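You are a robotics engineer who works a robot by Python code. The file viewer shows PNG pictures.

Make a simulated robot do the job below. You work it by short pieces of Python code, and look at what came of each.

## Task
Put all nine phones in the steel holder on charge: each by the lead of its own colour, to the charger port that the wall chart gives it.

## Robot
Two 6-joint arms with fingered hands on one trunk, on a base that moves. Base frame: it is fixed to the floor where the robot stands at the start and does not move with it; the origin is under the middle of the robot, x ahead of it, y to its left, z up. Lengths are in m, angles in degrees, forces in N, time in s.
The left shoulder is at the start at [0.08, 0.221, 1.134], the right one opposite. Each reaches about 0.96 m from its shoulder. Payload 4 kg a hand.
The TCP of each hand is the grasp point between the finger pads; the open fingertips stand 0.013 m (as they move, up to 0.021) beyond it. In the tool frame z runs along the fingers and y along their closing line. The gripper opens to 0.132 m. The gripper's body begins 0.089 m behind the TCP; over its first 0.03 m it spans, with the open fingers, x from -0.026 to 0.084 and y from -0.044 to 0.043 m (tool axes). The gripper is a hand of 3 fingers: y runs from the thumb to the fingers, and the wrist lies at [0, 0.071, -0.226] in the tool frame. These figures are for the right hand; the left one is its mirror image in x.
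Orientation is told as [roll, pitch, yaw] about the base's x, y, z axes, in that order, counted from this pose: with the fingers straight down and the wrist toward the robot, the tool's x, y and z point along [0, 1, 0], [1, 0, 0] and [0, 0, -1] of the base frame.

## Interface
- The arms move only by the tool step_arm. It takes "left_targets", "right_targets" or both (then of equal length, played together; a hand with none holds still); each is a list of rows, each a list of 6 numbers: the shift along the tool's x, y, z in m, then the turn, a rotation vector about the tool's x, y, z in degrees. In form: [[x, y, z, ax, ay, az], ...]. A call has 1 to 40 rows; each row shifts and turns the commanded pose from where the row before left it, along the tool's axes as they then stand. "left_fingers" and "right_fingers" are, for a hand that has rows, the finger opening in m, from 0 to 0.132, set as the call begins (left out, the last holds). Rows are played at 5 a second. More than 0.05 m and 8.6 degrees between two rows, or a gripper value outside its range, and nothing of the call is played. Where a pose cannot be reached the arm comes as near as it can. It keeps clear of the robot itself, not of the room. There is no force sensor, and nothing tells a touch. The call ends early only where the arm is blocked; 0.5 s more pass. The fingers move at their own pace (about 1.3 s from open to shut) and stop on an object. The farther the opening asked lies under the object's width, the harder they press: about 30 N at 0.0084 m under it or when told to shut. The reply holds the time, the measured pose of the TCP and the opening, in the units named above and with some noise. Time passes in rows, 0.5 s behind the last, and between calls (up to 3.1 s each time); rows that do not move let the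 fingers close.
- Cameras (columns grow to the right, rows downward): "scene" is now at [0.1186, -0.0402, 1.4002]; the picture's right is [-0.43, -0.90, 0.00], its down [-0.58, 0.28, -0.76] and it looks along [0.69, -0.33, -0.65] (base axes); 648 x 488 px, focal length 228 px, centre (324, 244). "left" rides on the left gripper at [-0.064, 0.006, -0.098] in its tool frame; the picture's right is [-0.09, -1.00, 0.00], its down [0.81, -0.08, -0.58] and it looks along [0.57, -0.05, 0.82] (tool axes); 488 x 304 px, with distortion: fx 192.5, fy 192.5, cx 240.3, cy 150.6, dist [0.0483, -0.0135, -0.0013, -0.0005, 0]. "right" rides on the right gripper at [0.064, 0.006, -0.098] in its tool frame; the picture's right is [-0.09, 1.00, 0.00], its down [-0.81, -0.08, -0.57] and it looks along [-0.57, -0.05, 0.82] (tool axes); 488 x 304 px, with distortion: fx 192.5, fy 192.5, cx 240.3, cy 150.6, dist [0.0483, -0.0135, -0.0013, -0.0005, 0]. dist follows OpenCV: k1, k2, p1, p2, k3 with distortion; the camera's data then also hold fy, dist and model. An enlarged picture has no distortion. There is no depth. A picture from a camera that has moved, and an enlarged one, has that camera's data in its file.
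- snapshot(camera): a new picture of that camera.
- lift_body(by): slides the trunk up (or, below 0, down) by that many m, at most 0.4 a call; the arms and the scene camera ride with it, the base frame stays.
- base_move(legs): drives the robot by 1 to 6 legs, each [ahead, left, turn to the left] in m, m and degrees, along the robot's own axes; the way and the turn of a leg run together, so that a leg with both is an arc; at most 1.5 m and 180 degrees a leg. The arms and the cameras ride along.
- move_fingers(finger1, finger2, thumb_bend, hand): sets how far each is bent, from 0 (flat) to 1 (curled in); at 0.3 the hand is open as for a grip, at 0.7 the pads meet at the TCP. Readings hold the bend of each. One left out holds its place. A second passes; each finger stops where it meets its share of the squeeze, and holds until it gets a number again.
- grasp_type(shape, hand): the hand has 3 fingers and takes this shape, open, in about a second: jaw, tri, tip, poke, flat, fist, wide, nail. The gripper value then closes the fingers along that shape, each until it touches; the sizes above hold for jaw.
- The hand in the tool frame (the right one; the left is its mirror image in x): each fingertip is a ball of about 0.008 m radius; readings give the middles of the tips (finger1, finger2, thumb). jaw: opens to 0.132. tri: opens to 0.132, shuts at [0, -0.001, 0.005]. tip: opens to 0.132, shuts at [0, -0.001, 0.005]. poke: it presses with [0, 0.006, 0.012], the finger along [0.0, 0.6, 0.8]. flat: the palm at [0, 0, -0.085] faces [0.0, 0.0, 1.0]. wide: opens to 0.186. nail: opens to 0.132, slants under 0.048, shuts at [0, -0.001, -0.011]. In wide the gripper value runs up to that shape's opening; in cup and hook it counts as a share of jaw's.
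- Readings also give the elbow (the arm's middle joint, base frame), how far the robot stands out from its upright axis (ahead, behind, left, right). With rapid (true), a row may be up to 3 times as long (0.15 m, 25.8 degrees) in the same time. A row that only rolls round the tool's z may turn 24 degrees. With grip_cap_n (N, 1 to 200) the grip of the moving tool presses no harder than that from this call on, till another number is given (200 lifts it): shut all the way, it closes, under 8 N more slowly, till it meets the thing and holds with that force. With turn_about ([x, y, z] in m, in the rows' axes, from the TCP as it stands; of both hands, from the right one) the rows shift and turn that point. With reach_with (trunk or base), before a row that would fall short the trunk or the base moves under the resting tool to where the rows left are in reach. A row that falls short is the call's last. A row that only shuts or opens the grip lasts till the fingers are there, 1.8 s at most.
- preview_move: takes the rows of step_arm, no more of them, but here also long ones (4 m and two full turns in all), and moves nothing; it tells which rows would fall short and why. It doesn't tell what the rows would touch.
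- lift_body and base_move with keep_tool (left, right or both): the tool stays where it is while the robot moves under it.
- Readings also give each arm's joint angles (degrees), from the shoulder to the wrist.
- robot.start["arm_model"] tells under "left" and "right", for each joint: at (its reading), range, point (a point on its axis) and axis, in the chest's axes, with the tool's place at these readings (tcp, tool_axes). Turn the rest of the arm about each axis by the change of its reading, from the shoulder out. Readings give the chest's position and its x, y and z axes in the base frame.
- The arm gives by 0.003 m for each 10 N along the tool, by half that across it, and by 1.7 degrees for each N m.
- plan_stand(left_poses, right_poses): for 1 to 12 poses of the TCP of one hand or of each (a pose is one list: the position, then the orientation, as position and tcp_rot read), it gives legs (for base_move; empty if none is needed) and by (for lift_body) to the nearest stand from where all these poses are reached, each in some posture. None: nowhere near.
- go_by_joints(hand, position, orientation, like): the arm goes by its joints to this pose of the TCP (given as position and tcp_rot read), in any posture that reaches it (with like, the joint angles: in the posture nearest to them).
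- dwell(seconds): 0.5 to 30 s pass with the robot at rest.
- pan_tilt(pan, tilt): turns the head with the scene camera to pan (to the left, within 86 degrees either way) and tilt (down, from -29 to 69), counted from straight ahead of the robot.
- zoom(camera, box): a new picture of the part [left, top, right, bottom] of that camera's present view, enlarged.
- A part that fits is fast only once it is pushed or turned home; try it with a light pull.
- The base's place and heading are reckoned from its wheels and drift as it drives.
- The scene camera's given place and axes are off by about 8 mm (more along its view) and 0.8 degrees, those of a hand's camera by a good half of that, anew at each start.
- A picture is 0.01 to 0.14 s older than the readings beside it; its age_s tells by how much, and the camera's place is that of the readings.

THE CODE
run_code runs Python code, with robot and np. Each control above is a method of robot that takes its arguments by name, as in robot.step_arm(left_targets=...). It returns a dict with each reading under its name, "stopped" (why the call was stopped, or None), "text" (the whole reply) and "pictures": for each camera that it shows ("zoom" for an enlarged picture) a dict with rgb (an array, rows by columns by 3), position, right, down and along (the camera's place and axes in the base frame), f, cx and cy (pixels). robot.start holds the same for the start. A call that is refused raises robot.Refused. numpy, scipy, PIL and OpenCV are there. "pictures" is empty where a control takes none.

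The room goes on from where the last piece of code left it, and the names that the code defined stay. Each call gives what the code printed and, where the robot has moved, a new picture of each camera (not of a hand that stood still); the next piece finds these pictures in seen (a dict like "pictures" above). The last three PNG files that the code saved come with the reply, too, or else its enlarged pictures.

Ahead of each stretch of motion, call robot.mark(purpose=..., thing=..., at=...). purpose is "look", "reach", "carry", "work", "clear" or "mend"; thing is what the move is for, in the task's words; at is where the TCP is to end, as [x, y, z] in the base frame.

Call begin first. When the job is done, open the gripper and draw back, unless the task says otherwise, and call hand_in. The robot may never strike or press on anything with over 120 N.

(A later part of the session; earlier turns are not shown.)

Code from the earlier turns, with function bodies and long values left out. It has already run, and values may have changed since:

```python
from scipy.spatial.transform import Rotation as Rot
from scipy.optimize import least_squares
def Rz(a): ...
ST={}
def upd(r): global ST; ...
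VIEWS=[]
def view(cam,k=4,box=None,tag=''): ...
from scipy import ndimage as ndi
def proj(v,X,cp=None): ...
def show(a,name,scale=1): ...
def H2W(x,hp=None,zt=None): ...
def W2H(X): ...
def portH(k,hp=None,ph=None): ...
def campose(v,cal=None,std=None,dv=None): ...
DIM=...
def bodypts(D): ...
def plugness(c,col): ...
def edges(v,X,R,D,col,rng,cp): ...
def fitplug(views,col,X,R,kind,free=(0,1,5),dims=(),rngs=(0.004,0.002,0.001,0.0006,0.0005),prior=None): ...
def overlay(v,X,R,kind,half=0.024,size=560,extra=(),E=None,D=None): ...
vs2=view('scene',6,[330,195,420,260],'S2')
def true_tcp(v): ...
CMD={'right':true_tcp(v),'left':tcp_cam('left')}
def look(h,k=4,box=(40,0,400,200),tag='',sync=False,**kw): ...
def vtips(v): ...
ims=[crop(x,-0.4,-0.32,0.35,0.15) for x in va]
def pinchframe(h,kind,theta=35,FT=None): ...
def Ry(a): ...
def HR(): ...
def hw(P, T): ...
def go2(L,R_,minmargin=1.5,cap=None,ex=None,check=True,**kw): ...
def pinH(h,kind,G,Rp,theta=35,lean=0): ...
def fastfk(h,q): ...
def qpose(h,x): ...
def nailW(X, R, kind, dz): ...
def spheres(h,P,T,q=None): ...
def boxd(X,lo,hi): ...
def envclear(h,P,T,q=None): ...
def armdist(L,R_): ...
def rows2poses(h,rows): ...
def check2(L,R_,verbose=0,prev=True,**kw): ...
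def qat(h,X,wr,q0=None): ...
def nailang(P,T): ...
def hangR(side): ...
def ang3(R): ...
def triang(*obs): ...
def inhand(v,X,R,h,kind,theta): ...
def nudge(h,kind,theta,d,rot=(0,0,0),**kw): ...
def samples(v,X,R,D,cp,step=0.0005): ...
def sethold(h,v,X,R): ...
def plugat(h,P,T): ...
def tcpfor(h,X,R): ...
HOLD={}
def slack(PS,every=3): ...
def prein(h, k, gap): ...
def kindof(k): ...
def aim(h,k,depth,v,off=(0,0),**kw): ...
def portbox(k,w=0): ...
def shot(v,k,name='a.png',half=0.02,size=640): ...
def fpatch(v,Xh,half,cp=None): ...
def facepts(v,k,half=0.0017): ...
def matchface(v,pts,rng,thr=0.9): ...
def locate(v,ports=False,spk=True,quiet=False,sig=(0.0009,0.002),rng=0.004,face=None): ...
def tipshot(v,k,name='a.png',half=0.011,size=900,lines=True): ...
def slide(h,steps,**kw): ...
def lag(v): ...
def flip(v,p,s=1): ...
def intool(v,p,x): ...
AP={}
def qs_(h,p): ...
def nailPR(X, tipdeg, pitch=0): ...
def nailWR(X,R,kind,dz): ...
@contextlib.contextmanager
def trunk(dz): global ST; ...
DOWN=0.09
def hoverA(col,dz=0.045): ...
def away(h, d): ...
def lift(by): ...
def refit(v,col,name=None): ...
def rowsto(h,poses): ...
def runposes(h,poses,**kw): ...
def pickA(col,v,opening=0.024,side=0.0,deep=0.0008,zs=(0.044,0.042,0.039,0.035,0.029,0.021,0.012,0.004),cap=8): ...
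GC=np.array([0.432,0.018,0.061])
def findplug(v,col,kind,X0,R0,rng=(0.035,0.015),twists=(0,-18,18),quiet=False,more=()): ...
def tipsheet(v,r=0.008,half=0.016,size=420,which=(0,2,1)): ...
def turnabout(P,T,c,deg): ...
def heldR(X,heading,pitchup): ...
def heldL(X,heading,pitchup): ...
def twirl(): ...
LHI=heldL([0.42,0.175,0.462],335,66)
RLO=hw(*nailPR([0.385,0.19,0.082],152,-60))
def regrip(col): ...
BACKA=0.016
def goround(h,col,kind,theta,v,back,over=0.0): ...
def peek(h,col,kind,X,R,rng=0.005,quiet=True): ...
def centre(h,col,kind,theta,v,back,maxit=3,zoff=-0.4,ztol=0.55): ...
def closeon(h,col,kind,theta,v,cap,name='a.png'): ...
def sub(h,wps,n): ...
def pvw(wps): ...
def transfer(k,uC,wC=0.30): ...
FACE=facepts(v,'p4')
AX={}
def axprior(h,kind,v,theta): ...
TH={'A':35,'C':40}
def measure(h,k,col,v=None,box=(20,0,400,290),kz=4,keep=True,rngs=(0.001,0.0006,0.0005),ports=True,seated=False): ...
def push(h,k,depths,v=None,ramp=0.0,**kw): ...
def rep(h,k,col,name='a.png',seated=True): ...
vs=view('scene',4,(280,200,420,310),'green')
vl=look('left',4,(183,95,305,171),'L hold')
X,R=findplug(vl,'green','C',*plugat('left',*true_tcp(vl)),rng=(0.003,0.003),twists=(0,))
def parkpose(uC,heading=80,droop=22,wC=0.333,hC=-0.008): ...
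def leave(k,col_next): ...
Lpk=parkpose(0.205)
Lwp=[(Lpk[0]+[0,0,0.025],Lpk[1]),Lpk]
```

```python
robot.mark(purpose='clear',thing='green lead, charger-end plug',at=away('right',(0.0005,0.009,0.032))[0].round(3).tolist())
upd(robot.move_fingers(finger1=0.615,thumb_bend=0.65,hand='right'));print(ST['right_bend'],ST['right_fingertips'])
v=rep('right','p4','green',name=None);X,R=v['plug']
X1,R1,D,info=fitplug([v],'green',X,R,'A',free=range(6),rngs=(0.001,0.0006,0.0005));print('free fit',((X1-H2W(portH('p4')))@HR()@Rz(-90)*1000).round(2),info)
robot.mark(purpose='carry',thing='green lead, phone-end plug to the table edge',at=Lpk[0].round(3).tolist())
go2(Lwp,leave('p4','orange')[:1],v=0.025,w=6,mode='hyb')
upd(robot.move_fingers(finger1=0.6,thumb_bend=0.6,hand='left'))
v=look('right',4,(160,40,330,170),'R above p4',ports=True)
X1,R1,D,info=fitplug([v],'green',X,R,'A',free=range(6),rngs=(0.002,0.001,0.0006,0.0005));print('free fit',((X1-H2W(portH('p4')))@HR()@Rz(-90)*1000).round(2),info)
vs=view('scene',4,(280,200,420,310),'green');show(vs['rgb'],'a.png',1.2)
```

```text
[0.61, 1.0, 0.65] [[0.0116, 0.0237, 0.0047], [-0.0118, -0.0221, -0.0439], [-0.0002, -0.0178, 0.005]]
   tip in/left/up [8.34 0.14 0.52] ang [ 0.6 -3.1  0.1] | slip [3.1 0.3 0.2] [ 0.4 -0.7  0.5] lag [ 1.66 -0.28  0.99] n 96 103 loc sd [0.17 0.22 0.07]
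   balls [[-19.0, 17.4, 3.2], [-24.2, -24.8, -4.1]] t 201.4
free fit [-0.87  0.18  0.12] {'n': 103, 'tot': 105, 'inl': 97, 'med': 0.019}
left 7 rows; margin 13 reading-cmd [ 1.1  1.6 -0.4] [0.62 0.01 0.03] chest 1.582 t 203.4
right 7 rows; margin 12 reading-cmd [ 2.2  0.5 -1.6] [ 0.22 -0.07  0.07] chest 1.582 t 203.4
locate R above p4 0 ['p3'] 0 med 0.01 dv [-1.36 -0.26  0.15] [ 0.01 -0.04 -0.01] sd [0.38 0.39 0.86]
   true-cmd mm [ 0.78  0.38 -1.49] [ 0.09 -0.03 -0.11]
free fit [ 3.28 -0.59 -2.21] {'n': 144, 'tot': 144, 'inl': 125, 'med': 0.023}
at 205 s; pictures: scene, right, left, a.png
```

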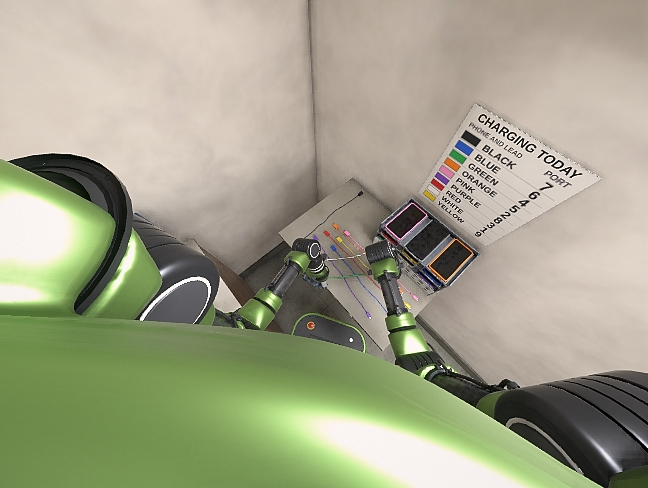

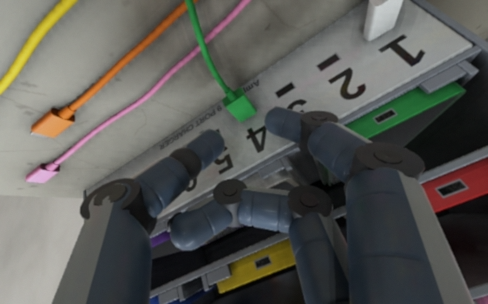

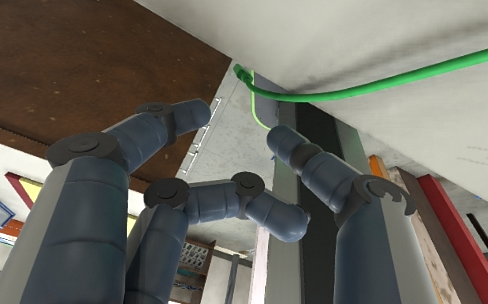

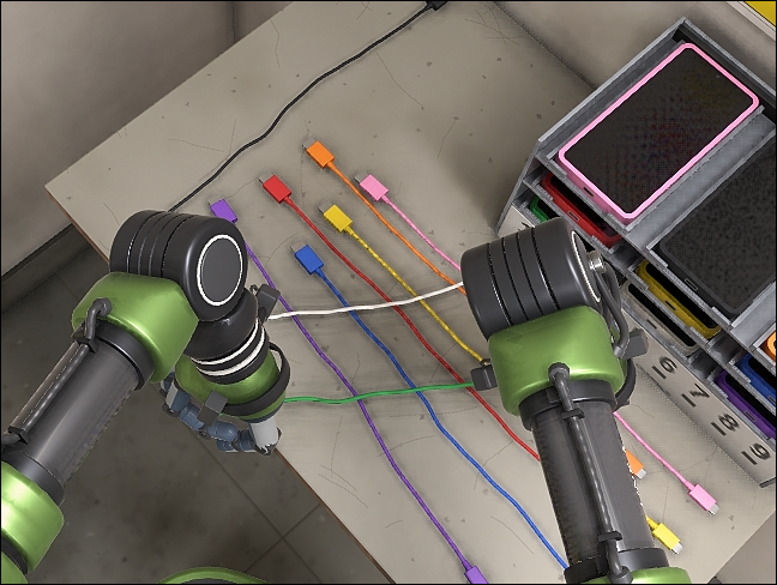

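```python
def tohover(col,k,Lfirst=True):
    global DOWN
    DOWN=round(ST['chest position'][2]-1.471,3)
    LWp=hw(*pinH('left','C',[0.45,0.33,0.15+DOWN],Rz(115)@Ry(75),40))
    L=([away('left',(0.015,0,0.06))] if Lfirst else [])+[LWp];R_=leave(k,col)[1:]
    check2(L,R_,v=0.04,w=8,mode='hyb',prev=False)
    robot.mark(purpose='reach',thing=col+' lead, charger-end plug',at=nailWR(*AP[col],'A',0)[0].round(3).tolist())
    go2(L,R_,v=0.04,w=8,mode='hyb')
    upd(robot.grasp_type(shape='nail',hand='right'));lift(-DOWN)
    v=look('right',4,(100,40,380,230),f'R over {col} A');refit(v,col);return v
vO=tohover('orange','p4')
vs=view('scene',4,(270,200,450,320),'all');show(vs['rgb'],'a.png',1.2)
vz_=view('scene',8,(375,235,415,275),'ports');show(vz_['rgb'],'b.png',1.6)
```

```text
left 20 rows margin 12 jump 5 {'wall': (411, 2), 'holder': (224, 1), 'table': (18, 0), 'desk': (256, 0)} end q [  51.  -14.  124.   66. -103.   71.]
  right 20 rows margin 13 jump 8 {'wall': (205, 19), 'holder': (24, 0), 'table': (65, 0), 'desk': (435, 5)} end q [ -41.   34.   54.  -39.  -76. -102.]
  arms apart mm 121 at row 3 end 142
left 20 rows; margin 12 reading-cmd [ 1.1 -0.3  1.5] [ 0.34 -0.18  0.17] chest 1.5808 t 209.6
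right 20 rows; margin 13 reading-cmd [ 2.   3.1 -2.2] [0.13 0.29 0.58] chest 1.5808 t 209.6
lift -0.111 got -0.1103 chest 1.4705 stopped None t 212.6
locate R over orange A 12 [] 0 med 0.06 dv [-1.16 -0.61 -0.65] [ 0.04  0.1  -0.01] sd [0.21 0.16 0.09]
   true-cmd mm [ 1.74  2.8  -1.64] [0.07 0.17 0.44]
orange [0.3263 0.0687 0.0041] 0.0 {'n': 154, 'tot': 154, 'inl': 150, 'med': 0.019}
at 213 s; pictures: scene, right, left, a.png, b.png
```

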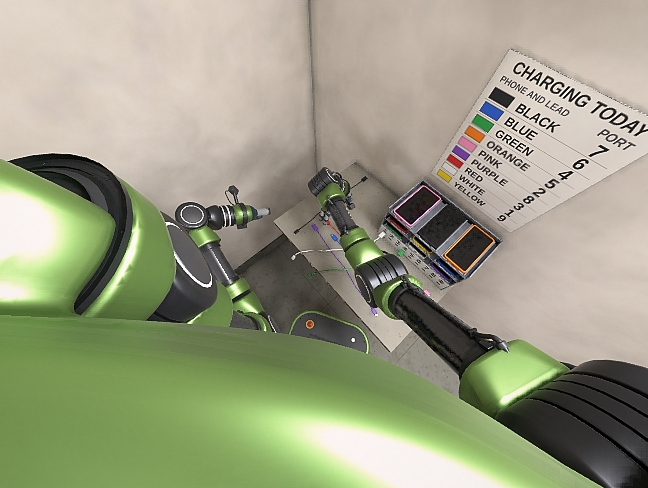

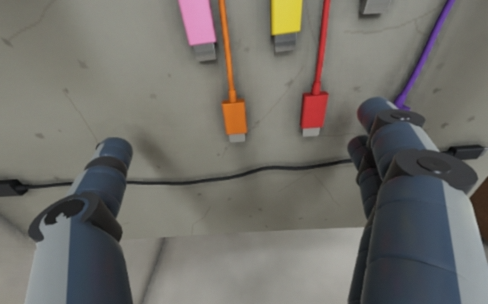

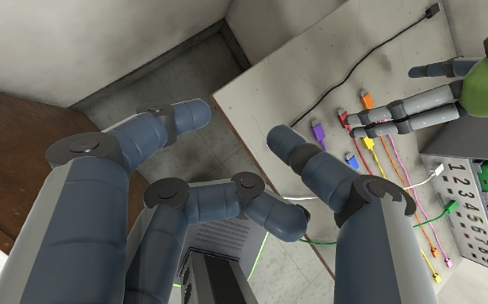

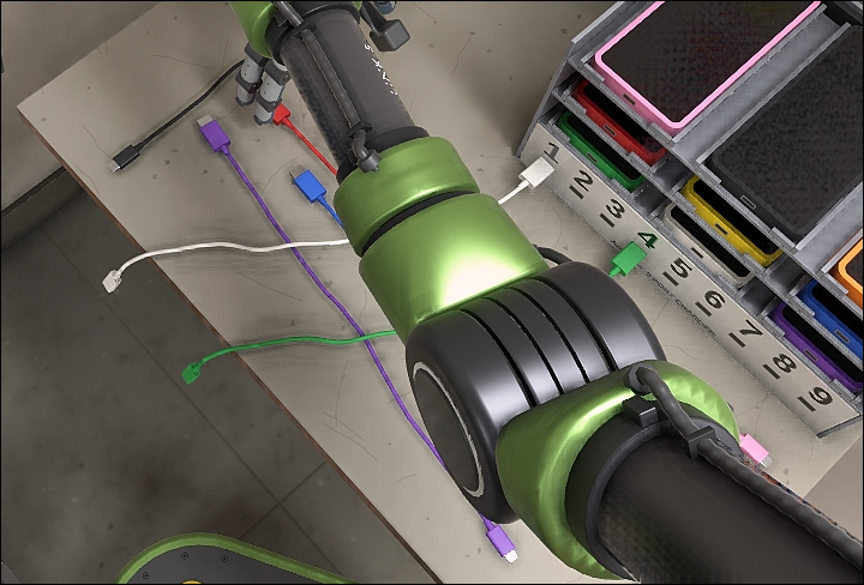

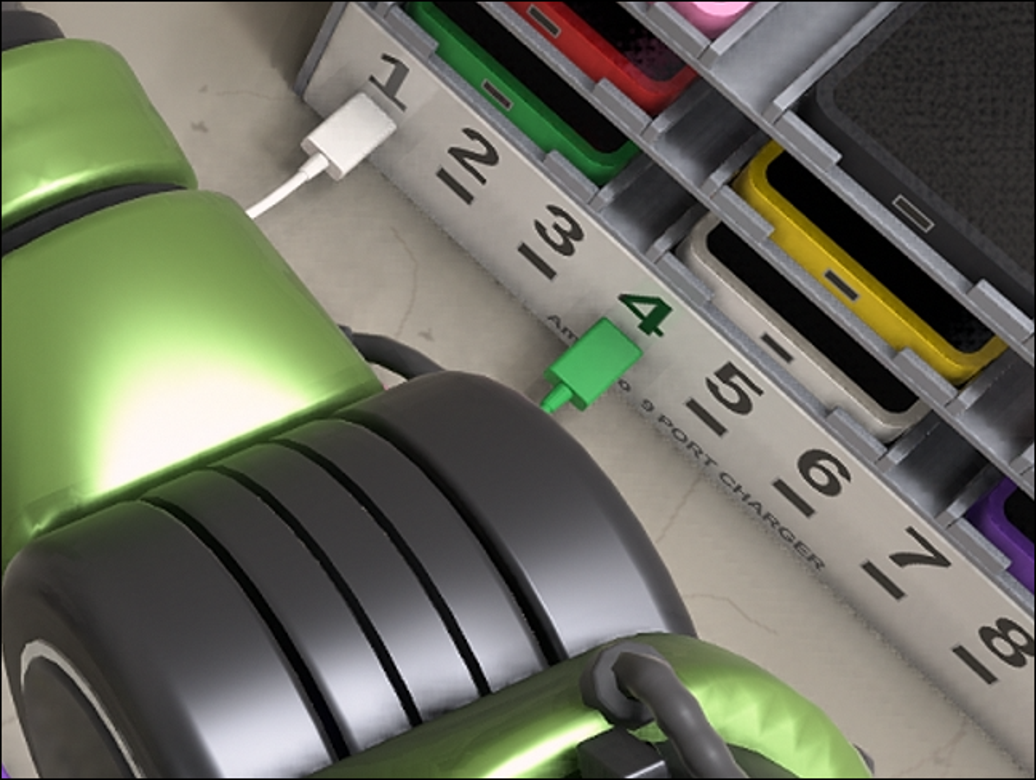

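```python
def seat(views,k,col,name=None):
    kind=kindof(k);Rp=HR()@Rz(-90);O=H2W(portH(k))
    def pr(X,R):
        m=X+R[:,0]*((O-X)@Rp[:,0])/(R[:,0]@Rp[:,0]);return np.r_[np.full(60,(m-O)[2]*1000*0.1),np.full(60,(m-O)@Rp[:,1]*1000*0.1)]
    X,R,D,info=fitplug(views,col,O,Rp,kind,free=range(6),rngs=(0.002,0.001,0.0006),prior=pr)
    print('  seat',k,col,'gap/left/up',((X-O)@Rp*1000*[-1,1,1]).round(2),np.degrees(Rot.from_matrix(Rp.T@R).as_rotvec()).round(1),info)
    return [overlay(v,X,R,kind,size=330) for v in views]
locate(vz_,ports=True,spk=False,sig=(0.002,0.002))
vl=view('left',6,(400,135,488,260),'ports from left');locate(vl,ports=True)
ims=seat([vz_],'p1','white')+seat([vz_],'p4','green')+seat([vl],'p1','white')+seat([vl],'p4','green');seat([vz_,vl],'p4','green');show(np.hstack(ims),'a.png',1)
vs2=view('scene',8,(285,255,340,300),'green C')
CP={}
X,R=findplug(vs2,'green','C',H2W(np.array([0.21,0.325,-0.05])),HR()@Rz(80)@Ry(60),rng=(0.03,0.03),twists=(0,));show(overlay(vs2,X,R,'C',size=330),'b.png',1)
```

```text
locate ports 0 ['p2', 'p3', 'p5', 'p6', 'p7', 'p8', 'green', 'white', 'yellow', 'black'] 0 med 0.04 dv [0.08 1.01 0.13] [ 0.03 -0.01 -0.  ] sd [0.94 1.05 0.73]
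Traceback (most recent call last):
  File "code139", line 8, in <module>
    locate(vz_,ports=True,spk=False,sig=(0.002,0.002))
    ~~~~~~^^^^^^^^^^^^^^^^^^^^^^^^^^^^^^^^^^^^^^^^^^^^
  File "code95", line 46, in locate
    return true_tcp(v)
  File "code45", line 49, in true_tcp
    h=v['cam'];c=CAL[h];o,R=campose(v);C=R@Rot.from_rotvec(c[3:]).as_matrix().T;p=o-C@c[:3];T=C@CT[h][1].T
                                                                                                ~~^^^
KeyError: 'scene'
at 213 s; pictures: none, as the robot has not moved
```

```python
_tt=true_tcp
def true_tcp(v): return (None,None) if v['cam']=='scene' else _tt(v)
vl=view('left',6,(400,135,488,260),'ports from left');locate(vl,ports=True)
ims=seat([vz_],'p1','white')+seat([vz_],'p4','green')+seat([vl],'p1','white')+seat([vl],'p4','green');seat([vz_,vl],'p4','green');show(np.hstack(ims),'a.png',1)
vs2=view('scene',8,(285,255,340,300),'green C')
CP={}
X,R=findplug(vs2,'green','C',H2W(np.array([0.21,0.325,-0.05])),HR()@Rz(80)@Ry(60),rng=(0.03,0.03),twists=(0,));show(overlay(vs2,X,R,'C',size=330),'b.png',1)
```

```text
locate ports from left 2 ['p2', 'p3', 'p5', 'p6', 'p7', 'p8', 'p9'] 0 med 0.04 dv [-0.16 -0.71 -1.63] [-0.03  0.16  0.11] sd [0.55 0.51 1.17]
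  seat p1 white gap/left/up [0.1  0.16 0.  ] [6.6 1.2 1.1] {'n': 153, 'tot': 153, 'inl': 109, 'med': 0.07}
  seat p4 green gap/left/up [-0.12  0.04 -0.01] [ 1.6 -4.4  0. ] {'n': 159, 'tot': 159, 'inl': 159, 'med': 0.027}
  seat p1 white gap/left/up [-0.03  0.02  0.03] [ 1.9 -0.2  0.1] {'n': 154, 'tot': 207, 'inl': 118, 'med': 0.023}
  seat p4 green gap/left/up [-0.08  0.14 -0.2 ] [ 1.3 -3.2  0.2] {'n': 219, 'tot': 219, 'inl': 217, 'med': 0.024}
  seat p4 green gap/left/up [-0.14  0.05 -0.24] [ 1.3 -3.2  0.1] {'n': 376, 'tot': 376, 'inl': 372, 'med': 0.026}
   green C score 0.49 [ 0.2141  0.3224 -0.0742] {'fw': array([ 0.184,  0.361, -0.914]), 'side': 80.9} {'n': 91, 'tot': 91, 'inl': 87, 'med': 0.032} others []
at 213 s; pictures: a.png, b.png
```

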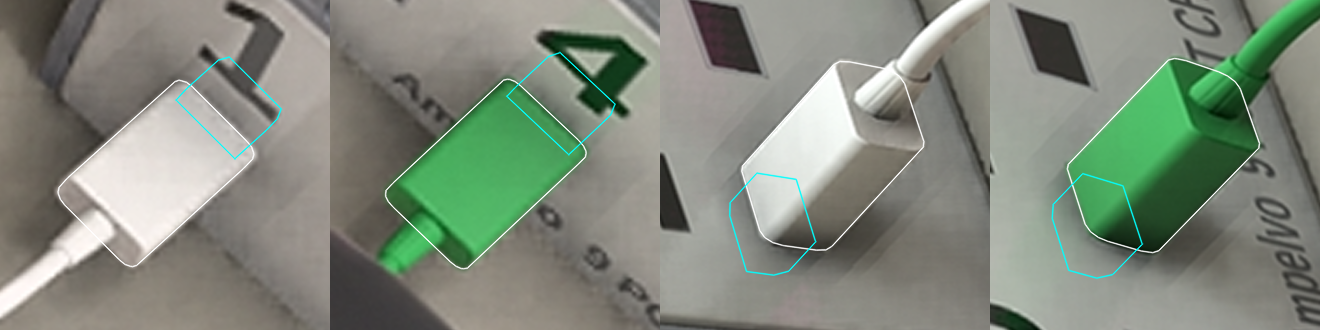

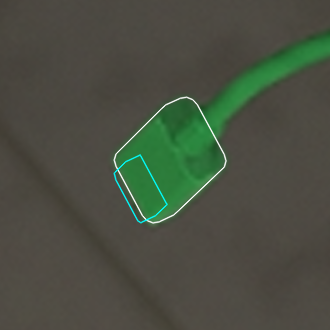

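```python
v=pickA('orange',vO)
def pullpath(w0,wh,u0):
    return [hw(*nailPR([u0+0.08,w0,0.05],2,15)),hw(*nailPR([0.49,w0,0.16],358,45)),hw(*nailPR([0.49,(w0+wh)/2,0.275],342,68)),hw(*nailPR([0.43,wh,0.343],298,88))]
Rwp=pullpath(0.078,0.06,0.326)
PS=check2(None,Rwp,verbose=5,v=0.03,w=6,mode='hyb',g=(0,0,-0.007))
```

```text
shut 0.0125 [[0.0125, 0.0134, -0.0112], [-0.0116, 0.0138, -0.0108], [0.0001, -0.0137, -0.0129]]
up 0.0086 [[0.0121, 0.0128, -0.0112], [-0.0117, 0.0119, -0.0114], [-0.0002, -0.012, -0.0123]] 219.8
  right 23 rows margin 16 jump 7 {'wall': (206, 0), 'holder': (109, 0), 'table': (25, 0), 'desk': (397, 19)} end q [-56.  40.  57. -90. -99.  -8.]
  arms apart mm 54 at row 22 end 54
    0 (array([0.34, 0.07, 0.02]), array([-42.,  36.,  46., -40., -71., -98.])) 134
    5 (array([0.46, 0.08, 0.08]), array([-43.,  38.,  50., -39., -55., -85.])) 129
    10 (array([0.5 , 0.07, 0.21]), array([-44.,  30.,  71., -45., -52., -63.])) 152
    15 (array([0.49, 0.06, 0.3 ]), array([-50.,  30.,  76., -67., -64., -34.])) 122
    20 (array([0.44, 0.06, 0.34]), array([-56.,  37.,  63., -86., -93., -11.])) 66
   ['every row is in reach']
at 220 s; pictures: scene, right, a.png
```

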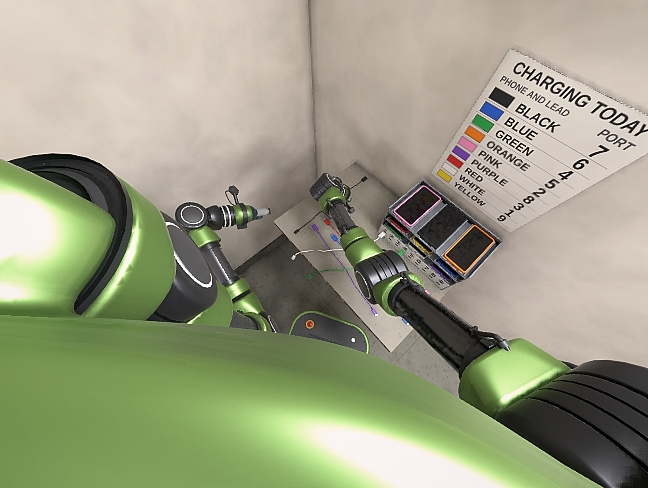

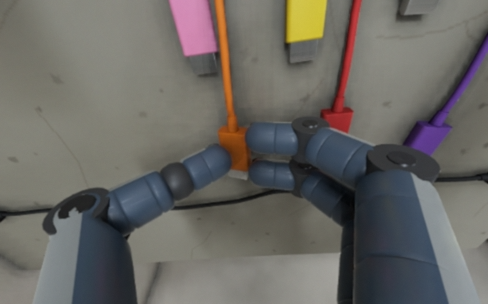

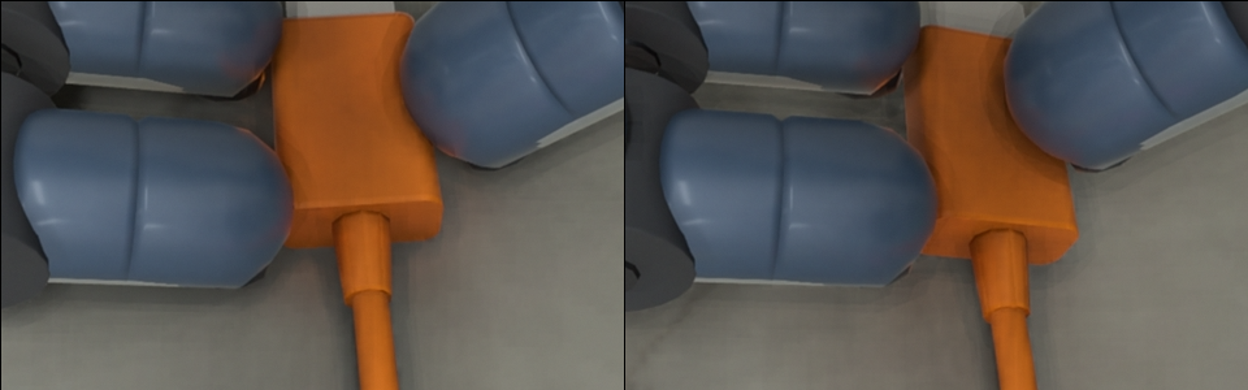

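```python
def hangup(col,Rwp,sidec=132):
    global GC
    go2(None,Rwp,v=0.03,w=6,mode='hyb',g=(0,0,-0.007));assert ST['right_gripper_width']>0.004
    lift(round(1.58-ST['chest position'][2],3));assert ST['right_gripper_width']>0.004
    P,T=CMD['right'];c=W2H(P+T@[0,0,-0.003]);GC=np.array([c[0]+0.001,c[1]+0.001,c[2]-0.39])
    Lpre=hw(*pinH('left','C',GC+Rz(sidec)[:,0]*0.036,Rz(sidec)@Ry(90),40))
    check2([Lpre],None,v=0.04,w=8,mode='hyb',prev=False)
    robot.mark(purpose='reach',thing=col+' lead, phone-end plug',at=H2W(GC).round(3).tolist())
    go2([Lpre],None,v=0.035,w=7,mode='hyb');print(ST['right_gripper_width'],GC.round(3))
def seeC(col,sidec=132):
    v=look('left',4,(140,10,370,190),f'L pre {col} C');findplug(v,col,'C',H2W(GC-[0,0,0.013]),hangR(sidec))
    print([a.round(1) for a in inhand(v,*v['plug'],'left','C',40)]);show(overlay(v,*v['plug'],'C',size=300,half=0.018,E=v['E']),'a.png',1);return v
hangup('orange',Rwp);v=seeC('orange')
```

```text
right 23 rows; margin 16 reading-cmd [-0.7 -0.1 -0.7] [-0.07 -0.35 -0.17] chest 1.4698 t 224.9
lift 0.11 got 0.1091 chest 1.5789 stopped None t 226.8
  left 11 rows margin 15 jump 9 {'wall': (256, 10), 'holder': (182, 10), 'table': (53, 10), 'desk': (254, 6)} end q [ -0.  -4.  72. 104. -24.  25.]
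  arms apart mm 57 at row 0 end 115
left 12 rows; margin 15 reading-cmd [2.3 4.6 0.7] [ 0.77 -0.05 -0.11] chest 1.5801 t 230.7
0.0075 [0.433 0.057 0.062]
locate L pre orange C 9 [] 0 med 0.04 dv [ 0.25  0.15 -1.07] [0.06 0.16 0.02] sd [0.26 0.22 0.24]
   true-cmd mm [1.02 1.66 1.72] [ 0.48 -0.03 -0.14]
   orange C score 0.75 [0.4341 0.0537 0.0463] {'fw': array([ 0.014,  0.003, -1.   ]), 'side': 125.6} {'n': 112, 'tot': 112, 'inl': 112, 'med': 0.006} others [(0.99, 125.6), (0.99, 125.6)]
[array([ 17.1,   3.4, -40.5]), array([ 6.2,  0.8, -0.5])]
at 231 s; pictures: scene, right, left, a.png
```

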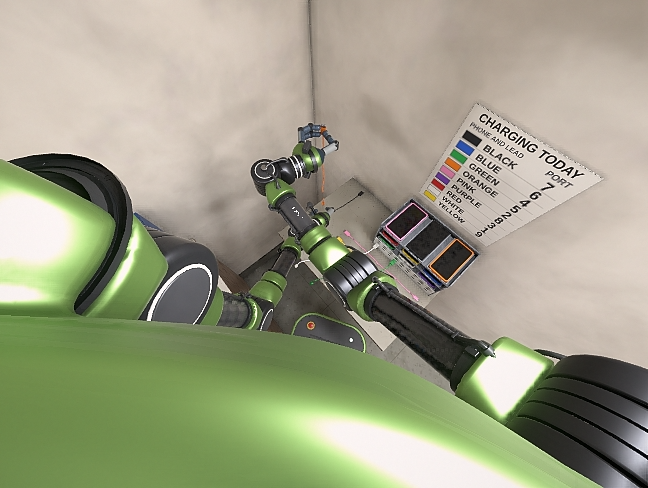

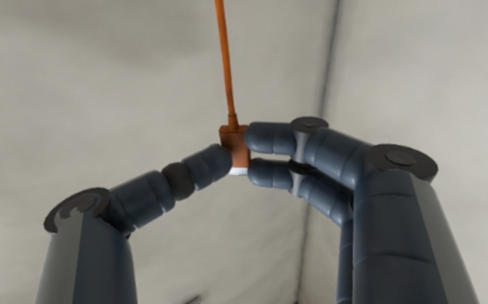

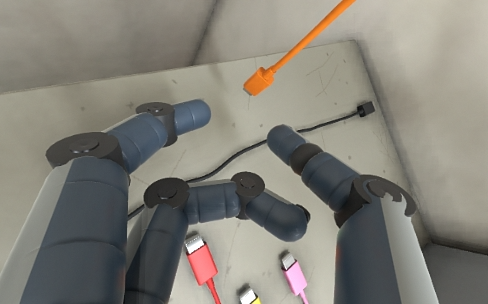

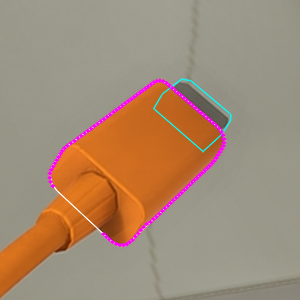

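```python
def takeC(col,v):
    v=goround('left',col,'C',40,v,0.012,-0.0008)
    v=centre('left',col,'C',40,v,0.012,zoff=-0.2,ztol=0.9,maxit=2)
    v=closeon('left',col,'C',40,v,cap=None);X,R=v['plug'];b=((vtips(v)-X)@R*1000)[[0,2]]
    assert 0.006<ST['left_gripper_width']<0.0125 and np.abs(b[:,2]).max()<2.8,'poor pinch'
    return v
def dotwirl(col):
    global LHI,RLO
    HOLD['right']=(np.array([-0.012,0,-0.003]),np.diag([-1.,1,-1]))
    LHI=heldL([0.425,0.173,0.462],335,66);RLO=hw(*nailPR([0.388,0.189,0.08],152,-60))
    w0=W2H(CMD['left'][0])[1];w1=W2H(CMD['right'][0])[1]
    L=[qat('left',(0.47,0.12+w0*0.5,0.10),(72,-62,26),[10,5,70]),qat('left',(0.50,0.24,0.21),(20,-92,26),[15,0,100]),qat('left',(0.48,0.24,0.36),(-45,-98,22),[-5,0,115]),LHI]
    R_=[qat('right',(0.33,0.01+w1*0.7,0.36),(-60,-92,-5),[-45,20,90]),qat('right',(0.24,0.045+w1*0.3,0.24),(-5,-85,5),[-30,0,110]),qat('right',(0.29,0.13,0.14),(55,-60,15),[-30,0,90]),RLO]
    PS=check2(L,R_,v=0.035,w=7,mode='hyb',prev=False)
    d=[np.linalg.norm((lambda a,Ra,c,Rc:a-Ra[:,0]*0.032-c+Rc[:,0]*0.028)(*plugat('right',*r),*plugat('left',*l))) for l,r in zip(PS['left'],PS['right'])];print('  span',np.round([d[0],max(d),d[-1]],3));assert max(d)<d[0]+0.004
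    robot.mark(purpose='carry',thing=col+' lead, turned end over end to take its charger-end plug',at=RLO[0].round(3).tolist())
    go2(L,R_,v=0.035,w=7,mode='hyb');print(ST['left_gripper_width'],ST['right_gripper_width']);assert ST['left_gripper_width']>0.005
vLC=takeC('orange',v)
dotwirl('orange')
GA=np.array([0.401,0.184,0.066]);v=regrip('orange')
```

```text
orange C score 0.66 [0.4331 0.0541 0.0467] {'fw': array([ 0.018, -0.003, -1.   ]), 'side': 128.6} {'n': 92, 'tot': 92, 'inl': 92, 'med': 0.022} others []
   off [-2.43 -0.33  0.95] [-2.8  0.5 -0.3]
   off [ 0.65 -0.24  0.02] [-0.4  0.3  0.1]
closed [0.69, 1.0, 0.69] 0.0096 [[-0.0119, 0.0123, 0.0024], [-0.0004, -0.0103, 0.0027]] t 234.9
   in hand [array([ 3.07, -3.22,  3.53]), array([3.44, 5.53, 3.22])] balls [[-4.4, -8.0, -2.6], [-3.4, 17.2, -5.0]]
Traceback (most recent call last):
  File "code143", line 18, in <module>
    vLC=takeC('orange',v)
  File "code143", line 5, in takeC
    assert 0.006<ST['left_gripper_width']<0.0125 and np.abs(b[:,2]).max()<2.8,'poor pinch'
           ^^^^^^^^^^^^^^^^^^^^^^^^^^^^^^^^^^^^^^^^^^^^^^^^^^^^^^^^^^^^^^^^^^
AssertionError: poor pinch
at 235 s; pictures: scene, left, a.png
```

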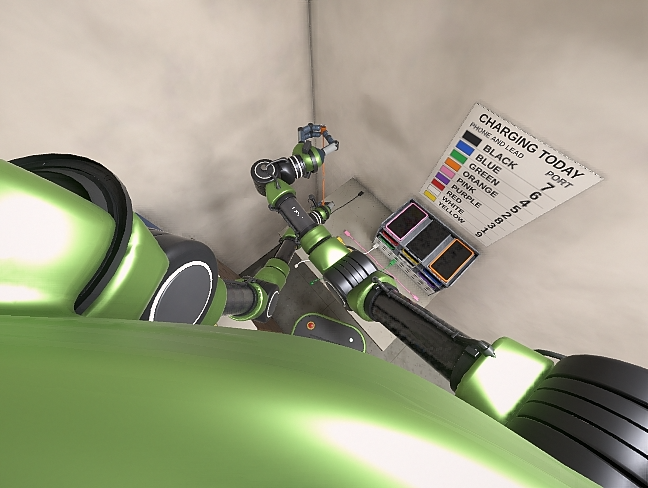

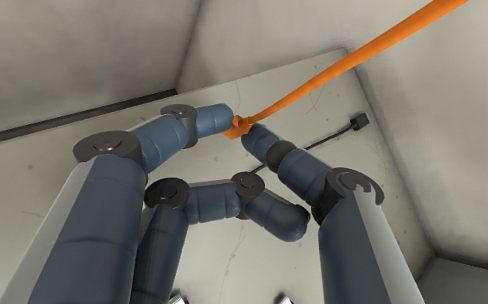

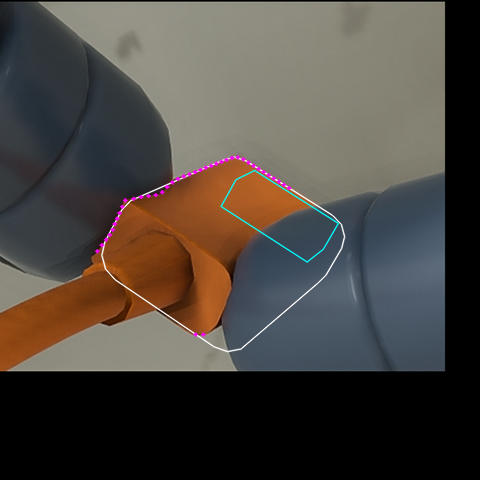

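```python
def rearloop(D,n=72):
    L,W,H,r=D['L'],D['W'],D['H'],D['r'];P=[];N=[];i=0.00008
    for y in np.linspace(-(W/2-r),W/2-r,int((W-2*r)/0.0005)):
        for s in(1,-1): P.append((y,s*(H/2-i)));N.append((0,s))
    for z in np.linspace(-(H/2-r),H/2-r,max(2,int((H-2*r)/0.0005))):
        for s in(1,-1): P.append((s*(W/2-i),z));N.append((s,0))
    for sy in(1,-1):
        for sz in(1,-1):
            for a in np.radians([18,36,54,72]): P.append((sy*(W/2-r+(r-i)*np.cos(a)),sz*(H/2-r+(r-i)*np.sin(a))));N.append((sy*np.cos(a),sz*np.sin(a)))
    return np.c_[np.full(len(P),-L+i),np.array(P)],np.c_[np.zeros(len(P)),np.array(N)]
def inner(v,X,R,D,col,rng,cp):
    Pl,Nl=rearloop(D);Q=X+Pl@R.T;Nw=Nl@R.T;o=cp[0];dq=Q-o;lq=np.linalg.norm(dq,axis=1);dq/=lq[:,None]
    ok=((Nw*-dq).sum(1)>0.12)&(dq@R[:,0]>0.2)
    for s in(0,0.003,0.006,0.009,0.013): ok&=np.linalg.norm(np.cross(X+R@[-D['L']-s,0,0]-o,dq),axis=1)>(0.0025 if D['L']<0.022 else 0.003)
    Pl,Q,Nw=Pl[ok],Q[ok],Nw[ok]
    if not len(Q): return Pl,np.zeros((0,2)),np.zeros((0,2)),1.
    uv=proj(v,Q,cp);t=proj(v,Q+np.cross(R[:,0],Nw)*1e-4,cp)-uv;t/=np.linalg.norm(t,axis=1)[:,None];N=np.c_[t[:,1],-t[:,0]]
    px=v['f']/((X-o)@cp[1][:,2]);k=np.arange(-int(rng*px)-3,int(rng*px)+4)
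    c=np.mean([np.stack([ndi.map_coordinates(v['rgb'][...,ch].astype(np.float32),[(uv[:,1,None]+t[:,1,None]*j+N[:,1,None]*k-0.5),(uv[:,0,None]+t[:,0,None]*j+N[:,0,None]*k-0.5)],order=1,mode='nearest') for ch in range(3)],-1) for j in(-1.5,0,1.5)],0)
    g=np.abs(ndi.gaussian_filter1d(np.log(c.mean(2)+12),max(0.8,px*0.00009),axis=1,order=1))*px/1000
    if col not in('white','black'): g=g*(ndi.minimum_filter1d(plugness(c,col),5,axis=1)>0.5)
    g[:,:3]=0;g[:,-3:]=0;j=g.argmax(1);good=g.max(1)>0.22;off=np.zeros(len(j))
    for n,jj in enumerate(j):
        m=int(px*0.0002)+1;a=slice(max(jj-m,0),jj+m+1);w=g[n,a]**2;off[n]=(w*k[a]).sum()/max(w.sum(),1e-9)
    return Pl[good],N[good],(uv+N*off[:,None])[good],px
def fit2(v,col,X,R,kind,rngs=(0.001,0.0007,0.0005,0.0004),prior=None,use_inner=True):
    D=DIM[kind];cp=campose(v);BP=bodypts(D);c=np.array([-D['L']/2,0,0])
    for rng in rngs:
        a,b,t,N,uv,px,tot=edges(v,X,R,D,col,rng,cp);Pl=BP[a]*(1-t)+BP[b]*t;w=np.ones(len(Pl));n0=len(Pl)
        if use_inner:
            P2,N2,u2,_=inner(v,X,R,D,col,min(rng,0.0007),cp);Pl=np.vstack([Pl,P2]);N=np.vstack([N,N2]);uv=np.vstack([uv,u2]);w=np.r_[w,np.full(len(P2),0.5)]
        def un(x):
            R2=R@Rot.from_rotvec(x[3:]/20).as_matrix();return X+R@(x[:3]/1000+c)-R2@c,R2
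        def f(x):
            X2,R2=un(x);f.e=((proj(v,X2+Pl@R2.T,cp)-uv)*N).sum(1)/px*1000
            return np.r_[f.e*w,prior(X2,R2) if prior else [],x*0.01]
        s=least_squares(f,np.zeros(6),loss='cauchy',f_scale=max(0.07,rng*150));X,R=un(s.x);f(s.x)
    v['E']=(None,None,None,None,uv);e=np.abs(f.e)
    return X,R,dict(n=n0,tot=tot,inl=int((e[:n0]<0.13).sum()),inner=int((e[n0:]<0.2).sum()),bias=round(float(np.median(f.e[n0:])),2) if len(e)>n0 else None)
def fithand(h,col,kind,v,e0,r0,theta=None):
    """plug held in the pinch; e0,r0 = its offsets in the pinch frame just before closing"""
    theta=theta or TH[kind];P,T=true_tcp(v);B,g=pinchframe(h,kind,theta);F=T@B;o=P+T@g;mid=(vtips(v)[[0,2]].mean(0)-o)@F*1000
    AX[h]=e0[0]+0.3*abs(mid[1]-e0[1])*np.sign((mid[1]-e0[1])*(1 if h=='right' else -1));R0=F@Rot.from_rotvec(np.radians(r0)).as_matrix();ap=axprior(h,kind,v,theta)
    pr=lambda X,R:np.r_[ap(X,R),np.tile(np.degrees(Rot.from_matrix(R0.T@R).as_rotvec())*[0.004,0.012,0.008],8)];res=[]
    for dy in(0,-1.3,1.3):
        for dz in(0,-1.2,1.2):
            try:
                X,R,info=fit2(v,col,o+F@np.array([AX[h],mid[1]+dy,e0[2]+dz])/1000,R0,kind,prior=pr);res.append((info['inl']+0.5*info['inner']-0.5*(info['tot']-info['inl']),X,R,info,v['E']))
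            except Exception as e: pass
    _,X,R,info,v['E']=max(res,key=lambda a:a[0]);v['plug']=(X,R);sethold(h,v,X,R);b=((vtips(v)-X)@R*1000)[[0,2]]
    print('   in hand',[a.round(1) for a in inhand(v,X,R,h,kind,theta)],'balls',b.round(1).tolist(),info);return b
def closeon(h,col,kind,theta,v,cap,name='a.png'):
    e0,r0=inhand(v,*v['plug'],h,kind,theta)
    if cap: upd(robot.step_arm(**{h+'_targets':[[0]*6]},grip_cap_n=cap))
    upd(robot.move_fingers(finger1=0.76,thumb_bend=0.76,hand=h))
    print('closed',ST[h+'_bend'],ST[h+'_gripper_width'],'t',ST['t'])
    v=view(h,6,[200,104,281,155],f'{h} pinch {col} {kind}');locate(v,quiet=True);v['pre']=(e0,r0);v['balls']=fithand(h,col,kind,v,e0,r0,theta)
    show(overlay(v,*v['plug'],kind,size=420,half=0.016,E=v['E']),name,1);return v
vpre=VIEWS[-2];vv=VIEWS[-1];X,R=vpre['plug']
print('open view, with inner edges:',(lambda r:((R.T@(r[0]-X)*1000).round(2),np.degrees(Rot.from_matrix(R.T@r[1]).as_rotvec()).round(2),r[2]))(fit2(vpre,'orange',X,R,'C')))
b=fithand('left','orange','C',vv,*inhand(vpre,X,R,'left','C',40));show(overlay(vv,*vv['plug'],'C',size=560,half=0.014,E=vv['E']),'a.png',1)
```

```text
open view, with inner edges: (array([-0.16, -0.02,  0.05]), array([-0.11,  0.21,  0.17]), {'n': 90, 'tot': 90, 'inl': 88, 'inner': 19, 'bias': -0.05})
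   in hand [array([12.1, -0.6,  0.1]), array([ 1.5,  0.5, -2.9])] balls [[-12.7, -11.3, 1.0], [-14.6, 13.9, -0.6]] {'n': 33, 'tot': 33, 'inl': 33, 'inner': 17, 'bias': 0.04}
at 235 s; pictures: a.png
```

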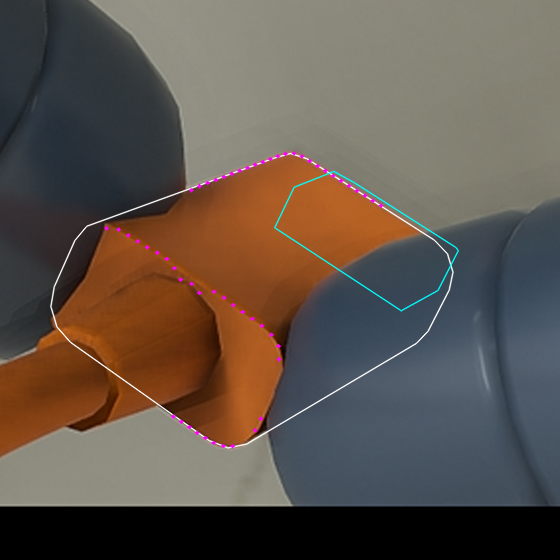

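```python
def takeC(col,v):
    v=goround('left',col,'C',40,v,0.012,-0.0004)
    v=centre('left',col,'C',40,v,0.012,zoff=-0.2,ztol=0.9,maxit=2)
    v=closeon('left',col,'C',40,v,cap=None)
    assert 0.006<ST['left_gripper_width']<0.0125 and np.abs(v['balls'][:,2]).max()<2.8,'poor pinch'
    return v
dotwirl('orange')
GA=np.array([0.401,0.184,0.066]);v=regrip('orange');show(overlay(v,*v['plug'],'A',size=300,E=v['E']),'a.png',1)
```

```text
left 29 rows margin 17 jump 9 {'wall': (239, 0), 'holder': (200, 0), 'table': (55, 0), 'desk': (267, 3)} end q [-25.  -7. 118. -85. -96.  16.]
  right 29 rows margin 17 jump 9 {'wall': (233, 5), 'holder': (73, 17), 'table': (59, 28), 'desk': (333, 28)} end q [-45.  14.  52.  88. -28.  10.]
  arms apart mm 80 at row 28 end 80
  span [0.346 0.346 0.341]
left 29 rows; margin 17 reading-cmd [-1.4  1.  -1.1] [0.04 0.15 0.12] chest 1.5799 t 241.3
right 29 rows; margin 17 reading-cmd [-2.2 -0.4  0.4] [ 0.   -0.    0.13] chest 1.5799 t 241.3
0.0089 0.0079
[0.62, 0.94, 0.6] 245.8 [-49.  10.  54. 125. -24.  -0.]
locate R pre orange A 5 [] 0 med 0.09 dv [ 0.51 -0.19 -0.19] [ 0.03  0.07 -0.08] sd [0.44 0.38 0.42]
   true-cmd mm [-0.62 -1.95  1.93] [-0.22 -0.12 -0.29]
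   orange A score 0.77 [0.3933 0.1866 0.0505] {'fw': array([ 0.023,  0.014, -1.   ]), 'side': 154.7} {'n': 139, 'tot': 139, 'inl': 139, 'med': 0.022} others [(0.98, 154.7), (0.98, 154.7)]
at 246 s; pictures: scene, right, left, a.png
```

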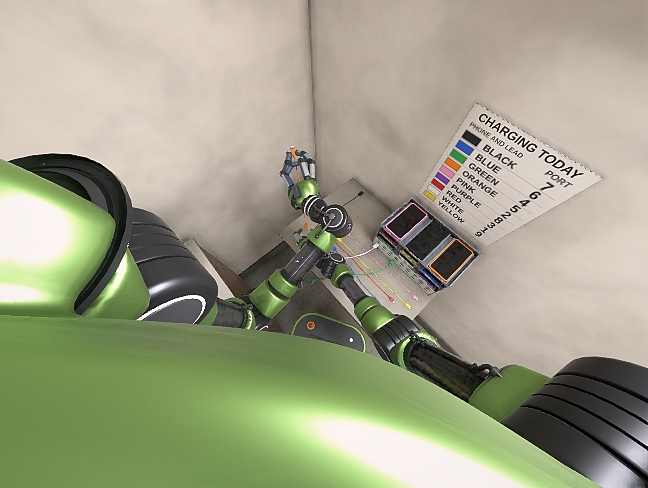

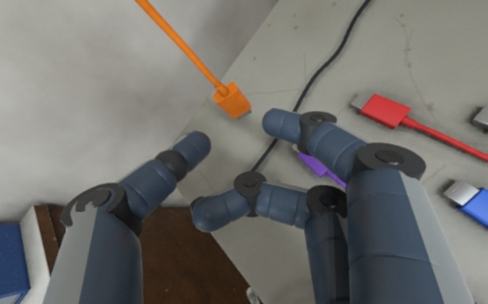

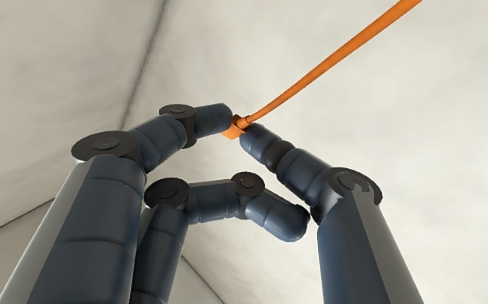

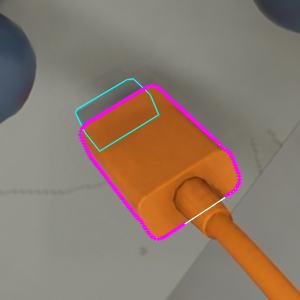

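```python
def takeA(col,v):
    v=goround('right',col,'A',35,v,BACKA,-0.0012)
    v=centre('right',col,'A',35,v,BACKA,zoff=-1.6,ztol=0.75,maxit=2)
    v=closeon('right',col,'A',35,v,cap=None)
    assert 0.009<ST['right_gripper_width']<0.0145 and np.abs(v['balls'][:,2]).max()<2.3,'poor pinch'
    return v
def measure(h,k,col,v=None,box=None,kz=4,keep=True,ports=True,seated=False):
    kind=kindof(k);box=box or ((60,0,460,290) if h=='right' else (28,0,428,290))
    v=v or view(h,kz,list(box),f'{h} {col} {k}');P,T=locate(v,ports=ports,face=FACE,quiet=True)
    X0,R0_=plugat(h,P,T);Rp=HR()@Rz(-90);O=H2W(portH(k))
    if seated:
        def pr(X,R):
            m=X+R[:,0]*((O-X)@Rp[:,0])/(R[:,0]@Rp[:,0]);return np.r_[np.full(40,(m-O)[2]*1000*0.06),np.full(10,(m-O)@Rp[:,1]*1000*0.05)]
    else: pr=axprior(h,kind,v,TH[kind])
    X,R,info=fit2(v,col,X0,R0_,kind,rngs=(0.0015,0.001,0.0006,0.0004) if seated else (0.001,0.0006,0.0004),prior=pr)
    dX=R0_.T@(X-X0)*1000;dR=np.degrees(Rot.from_matrix(R0_.T@R).as_rotvec())
    if keep: sethold(h,v,X,R)
    e=Rp.T@(X+R[:,0]*DIM[kind]['tl']-O)*1000;a=np.degrees(Rot.from_matrix(Rp.T@R).as_rotvec())
    v['plug']=(X,R);v['tip']=e;v['ang']=a;v['lag']=lag(v)
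    print('   tip in/left/up',e.round(2),'ang',a.round(1),'| slip',dX.round(1),dR.round(1),'lag',v['lag'],'n',info['inl'],info['tot'],info['inner'],'loc sd',v['sd'].round(2))
    return v
def carryA(col,k,v,uC):
    global FACE
    CMD['right']=true_tcp(v);L,R_=transfer(k,uC);PS=check2(L,R_,v=0.033,w=6.5,mode='hyb',prev=False)
    c,Rc=plugat('left',*L[-1]);d=np.linalg.norm(c-Rc[:,0]*0.028-H2W(portH(k)+[0,0.032,0]));print('  span at home',round(d,3));assert d<0.335
    robot.mark(purpose='carry',thing=f'{col} lead, charger-end plug to port {k[1]}',at=R_[-1][0].round(3).tolist())
    go2(L,R_,v=0.033,w=6.5,mode='hyb');print(ST['left_gripper_width'],ST['right_gripper_width'])
    FACE=None;v=measure('right',k,col);FACE=facepts(v,k);return v
vP=takeA('orange',v)
v=carryA('orange','p5',vP,0.20);shot(v,'p5',half=0.035,size=600)
```

```text
orange A score 0.71 [0.3947 0.1863 0.0506] {'fw': array([ 0.028,  0.014, -1.   ]), 'side': 153.6} {'n': 126, 'tot': 126, 'inl': 126, 'med': 0.02} others []
   off [-0.91 -0.17 -1.48] [ 1.   0.6 -0.2]
   off [-1.03 -0.35 -0.61] [ 1.1  0.6 -0.2]
closed [0.65, 1.0, 0.71] 0.0119 t 248.7
   in hand [array([16.8,  2.5, -0.5]), array([-2.7,  0.2,  1.1])] balls [[-16.6, 12.8, 1.4], [-17.1, -15.0, 0.6]] {'n': 62, 'tot': 65, 'inl': 54, 'inner': 33, 'bias': 0.08}
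  left 26 rows margin 13 jump 6 {'wall': (344, 0), 'holder': (186, 25), 'table': (81, 25), 'desk': (279, 3)} end q [ -14.   -9.   99.   32. -101.  105.]
  right 26 rows margin 12 jump 8 {'wall': (224, 25), 'holder': (29, 25), 'table': (30, 25), 'desk': (314, 0)} end q [ -27.   -6.   85.  -28. -101.    6.]
  arms apart mm 79 at row 5 end 86
  span at home 0.315
left 26 rows; margin 13 reading-cmd [-1.5 -2.6 -1.7] [0.11 0.19 0.02] chest 1.5802 t 255.1
right 26 rows; margin 12 reading-cmd [ 2.  -1.7 -2.6] [ 0.08 -0.4   0.19] chest 1.5802 t 255.1
0.0089 0.0118
   tip in/left/up [-15.61   0.22  -2.44] ang [ 1.1 -0.6 -0.4] | slip [ 0.3 -0.4 -0.3] [ 0.7 -0.6 -0.6] lag [-0.16 -0.63  2.27] n 49 61 27 loc sd [0.21 0.25 0.08]
at 255 s; pictures: scene, right, left, a.png
```

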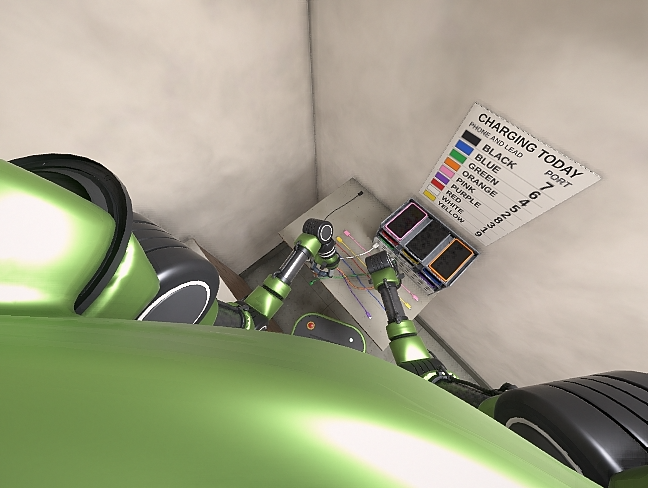

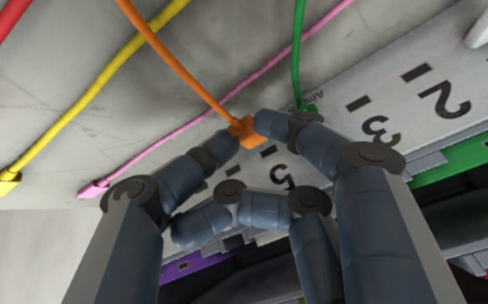

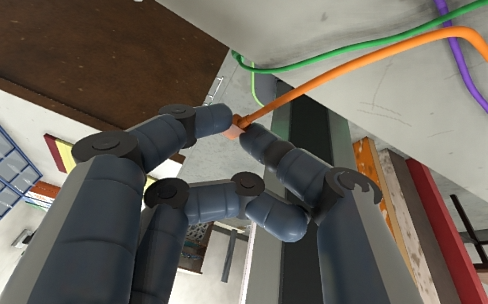

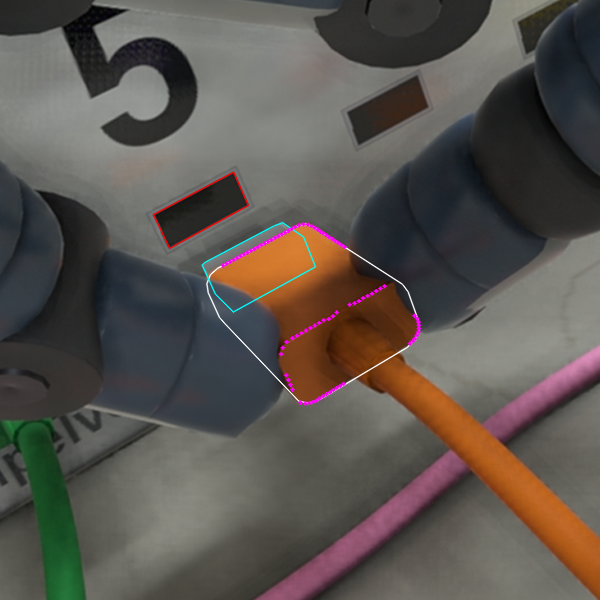

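```python
def neigh(h,k,sides=(1,)):
    P,T=prein(h,k,-DIM[kindof(k)]['tl']);ft=np.array(ST[h+'_fingertips']);Rp=HR()@Rz(-90);O=H2W(portH(k));out=[]
    for tip,d,sg in((ft[0],np.array([0,0.75,-0.66]),1),(ft[2],np.array([0,-0.62,-0.79]),-1)):
        pts=np.array([(P+T@(tip+d*s)-O)@Rp for s in np.arange(0,0.03,0.002)])*1000;out.append(round(float((boxd(pts,(-24,sg*33-7.9,-4.15),(0,sg*33+7.9,4.15))-8).min()),1))
    return out
def push(h,k,depths,v=None,left=0.0,up=0.0,d0=1.5,d1=7.5,**kw):
    kind=kindof(k);Rp=HR()@Rz(-90)
    if v is not None: CMD[h]=true_tcp(v)
    f=lambda d:np.clip((d-d0)/(d1-d0),0,1)
    runposes(h,[tcpfor(h,H2W(portH(k))+Rp@[d/1000-DIM[kind]['tl'],left*f(d)/1000,up*f(d)/1000],Rp) for d in depths],**kw)
print('neighbour clearance',neigh('right','p5'))
aim('right','p5',-0.0025,v,quiet=True)
v=measure('right','p5','orange')
assert np.abs(v['tip'][1:]).max()<2 and np.abs(v['ang']).max()<2.5
robot.mark(purpose='work',thing='orange lead, charger-end plug into port 5',at=prein('right','p5',-0.009)[0].round(3).tolist())
push('right','p5',[-2.0,-0.5,1.5,3.5,5.5,7.5,9.5],v,left=0.6,up=1.4)
v=rep('right','p5','orange')
```

```text
neighbour clearance [-0.0, -3.2]
   tip in/left/up [-2.78  0.38 -0.36] ang [-0.2  0.2 -0.1] | slip [-0.2  0.   0.1] [-0.  -0.  -0.2] lag [ 0.04 -0.35  0.38] n 48 59 24 loc sd [0.17 0.19 0.07]
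   tip in/left/up [3.62 0.2  0.33] ang [ 1.1 -0.9  1.3] | slip [-0.7 -0.2  0.2] [ 1.1 -1.1  1.2] lag [5.1  0.47 1.37] n 58 62 33 loc sd [0.18 0.2  0.14]
   balls [[-15.7, 13.2, 1.9], [-16.5, -14.2, 1.5]] t 257.9
at 258 s; pictures: scene, right, a.png
```

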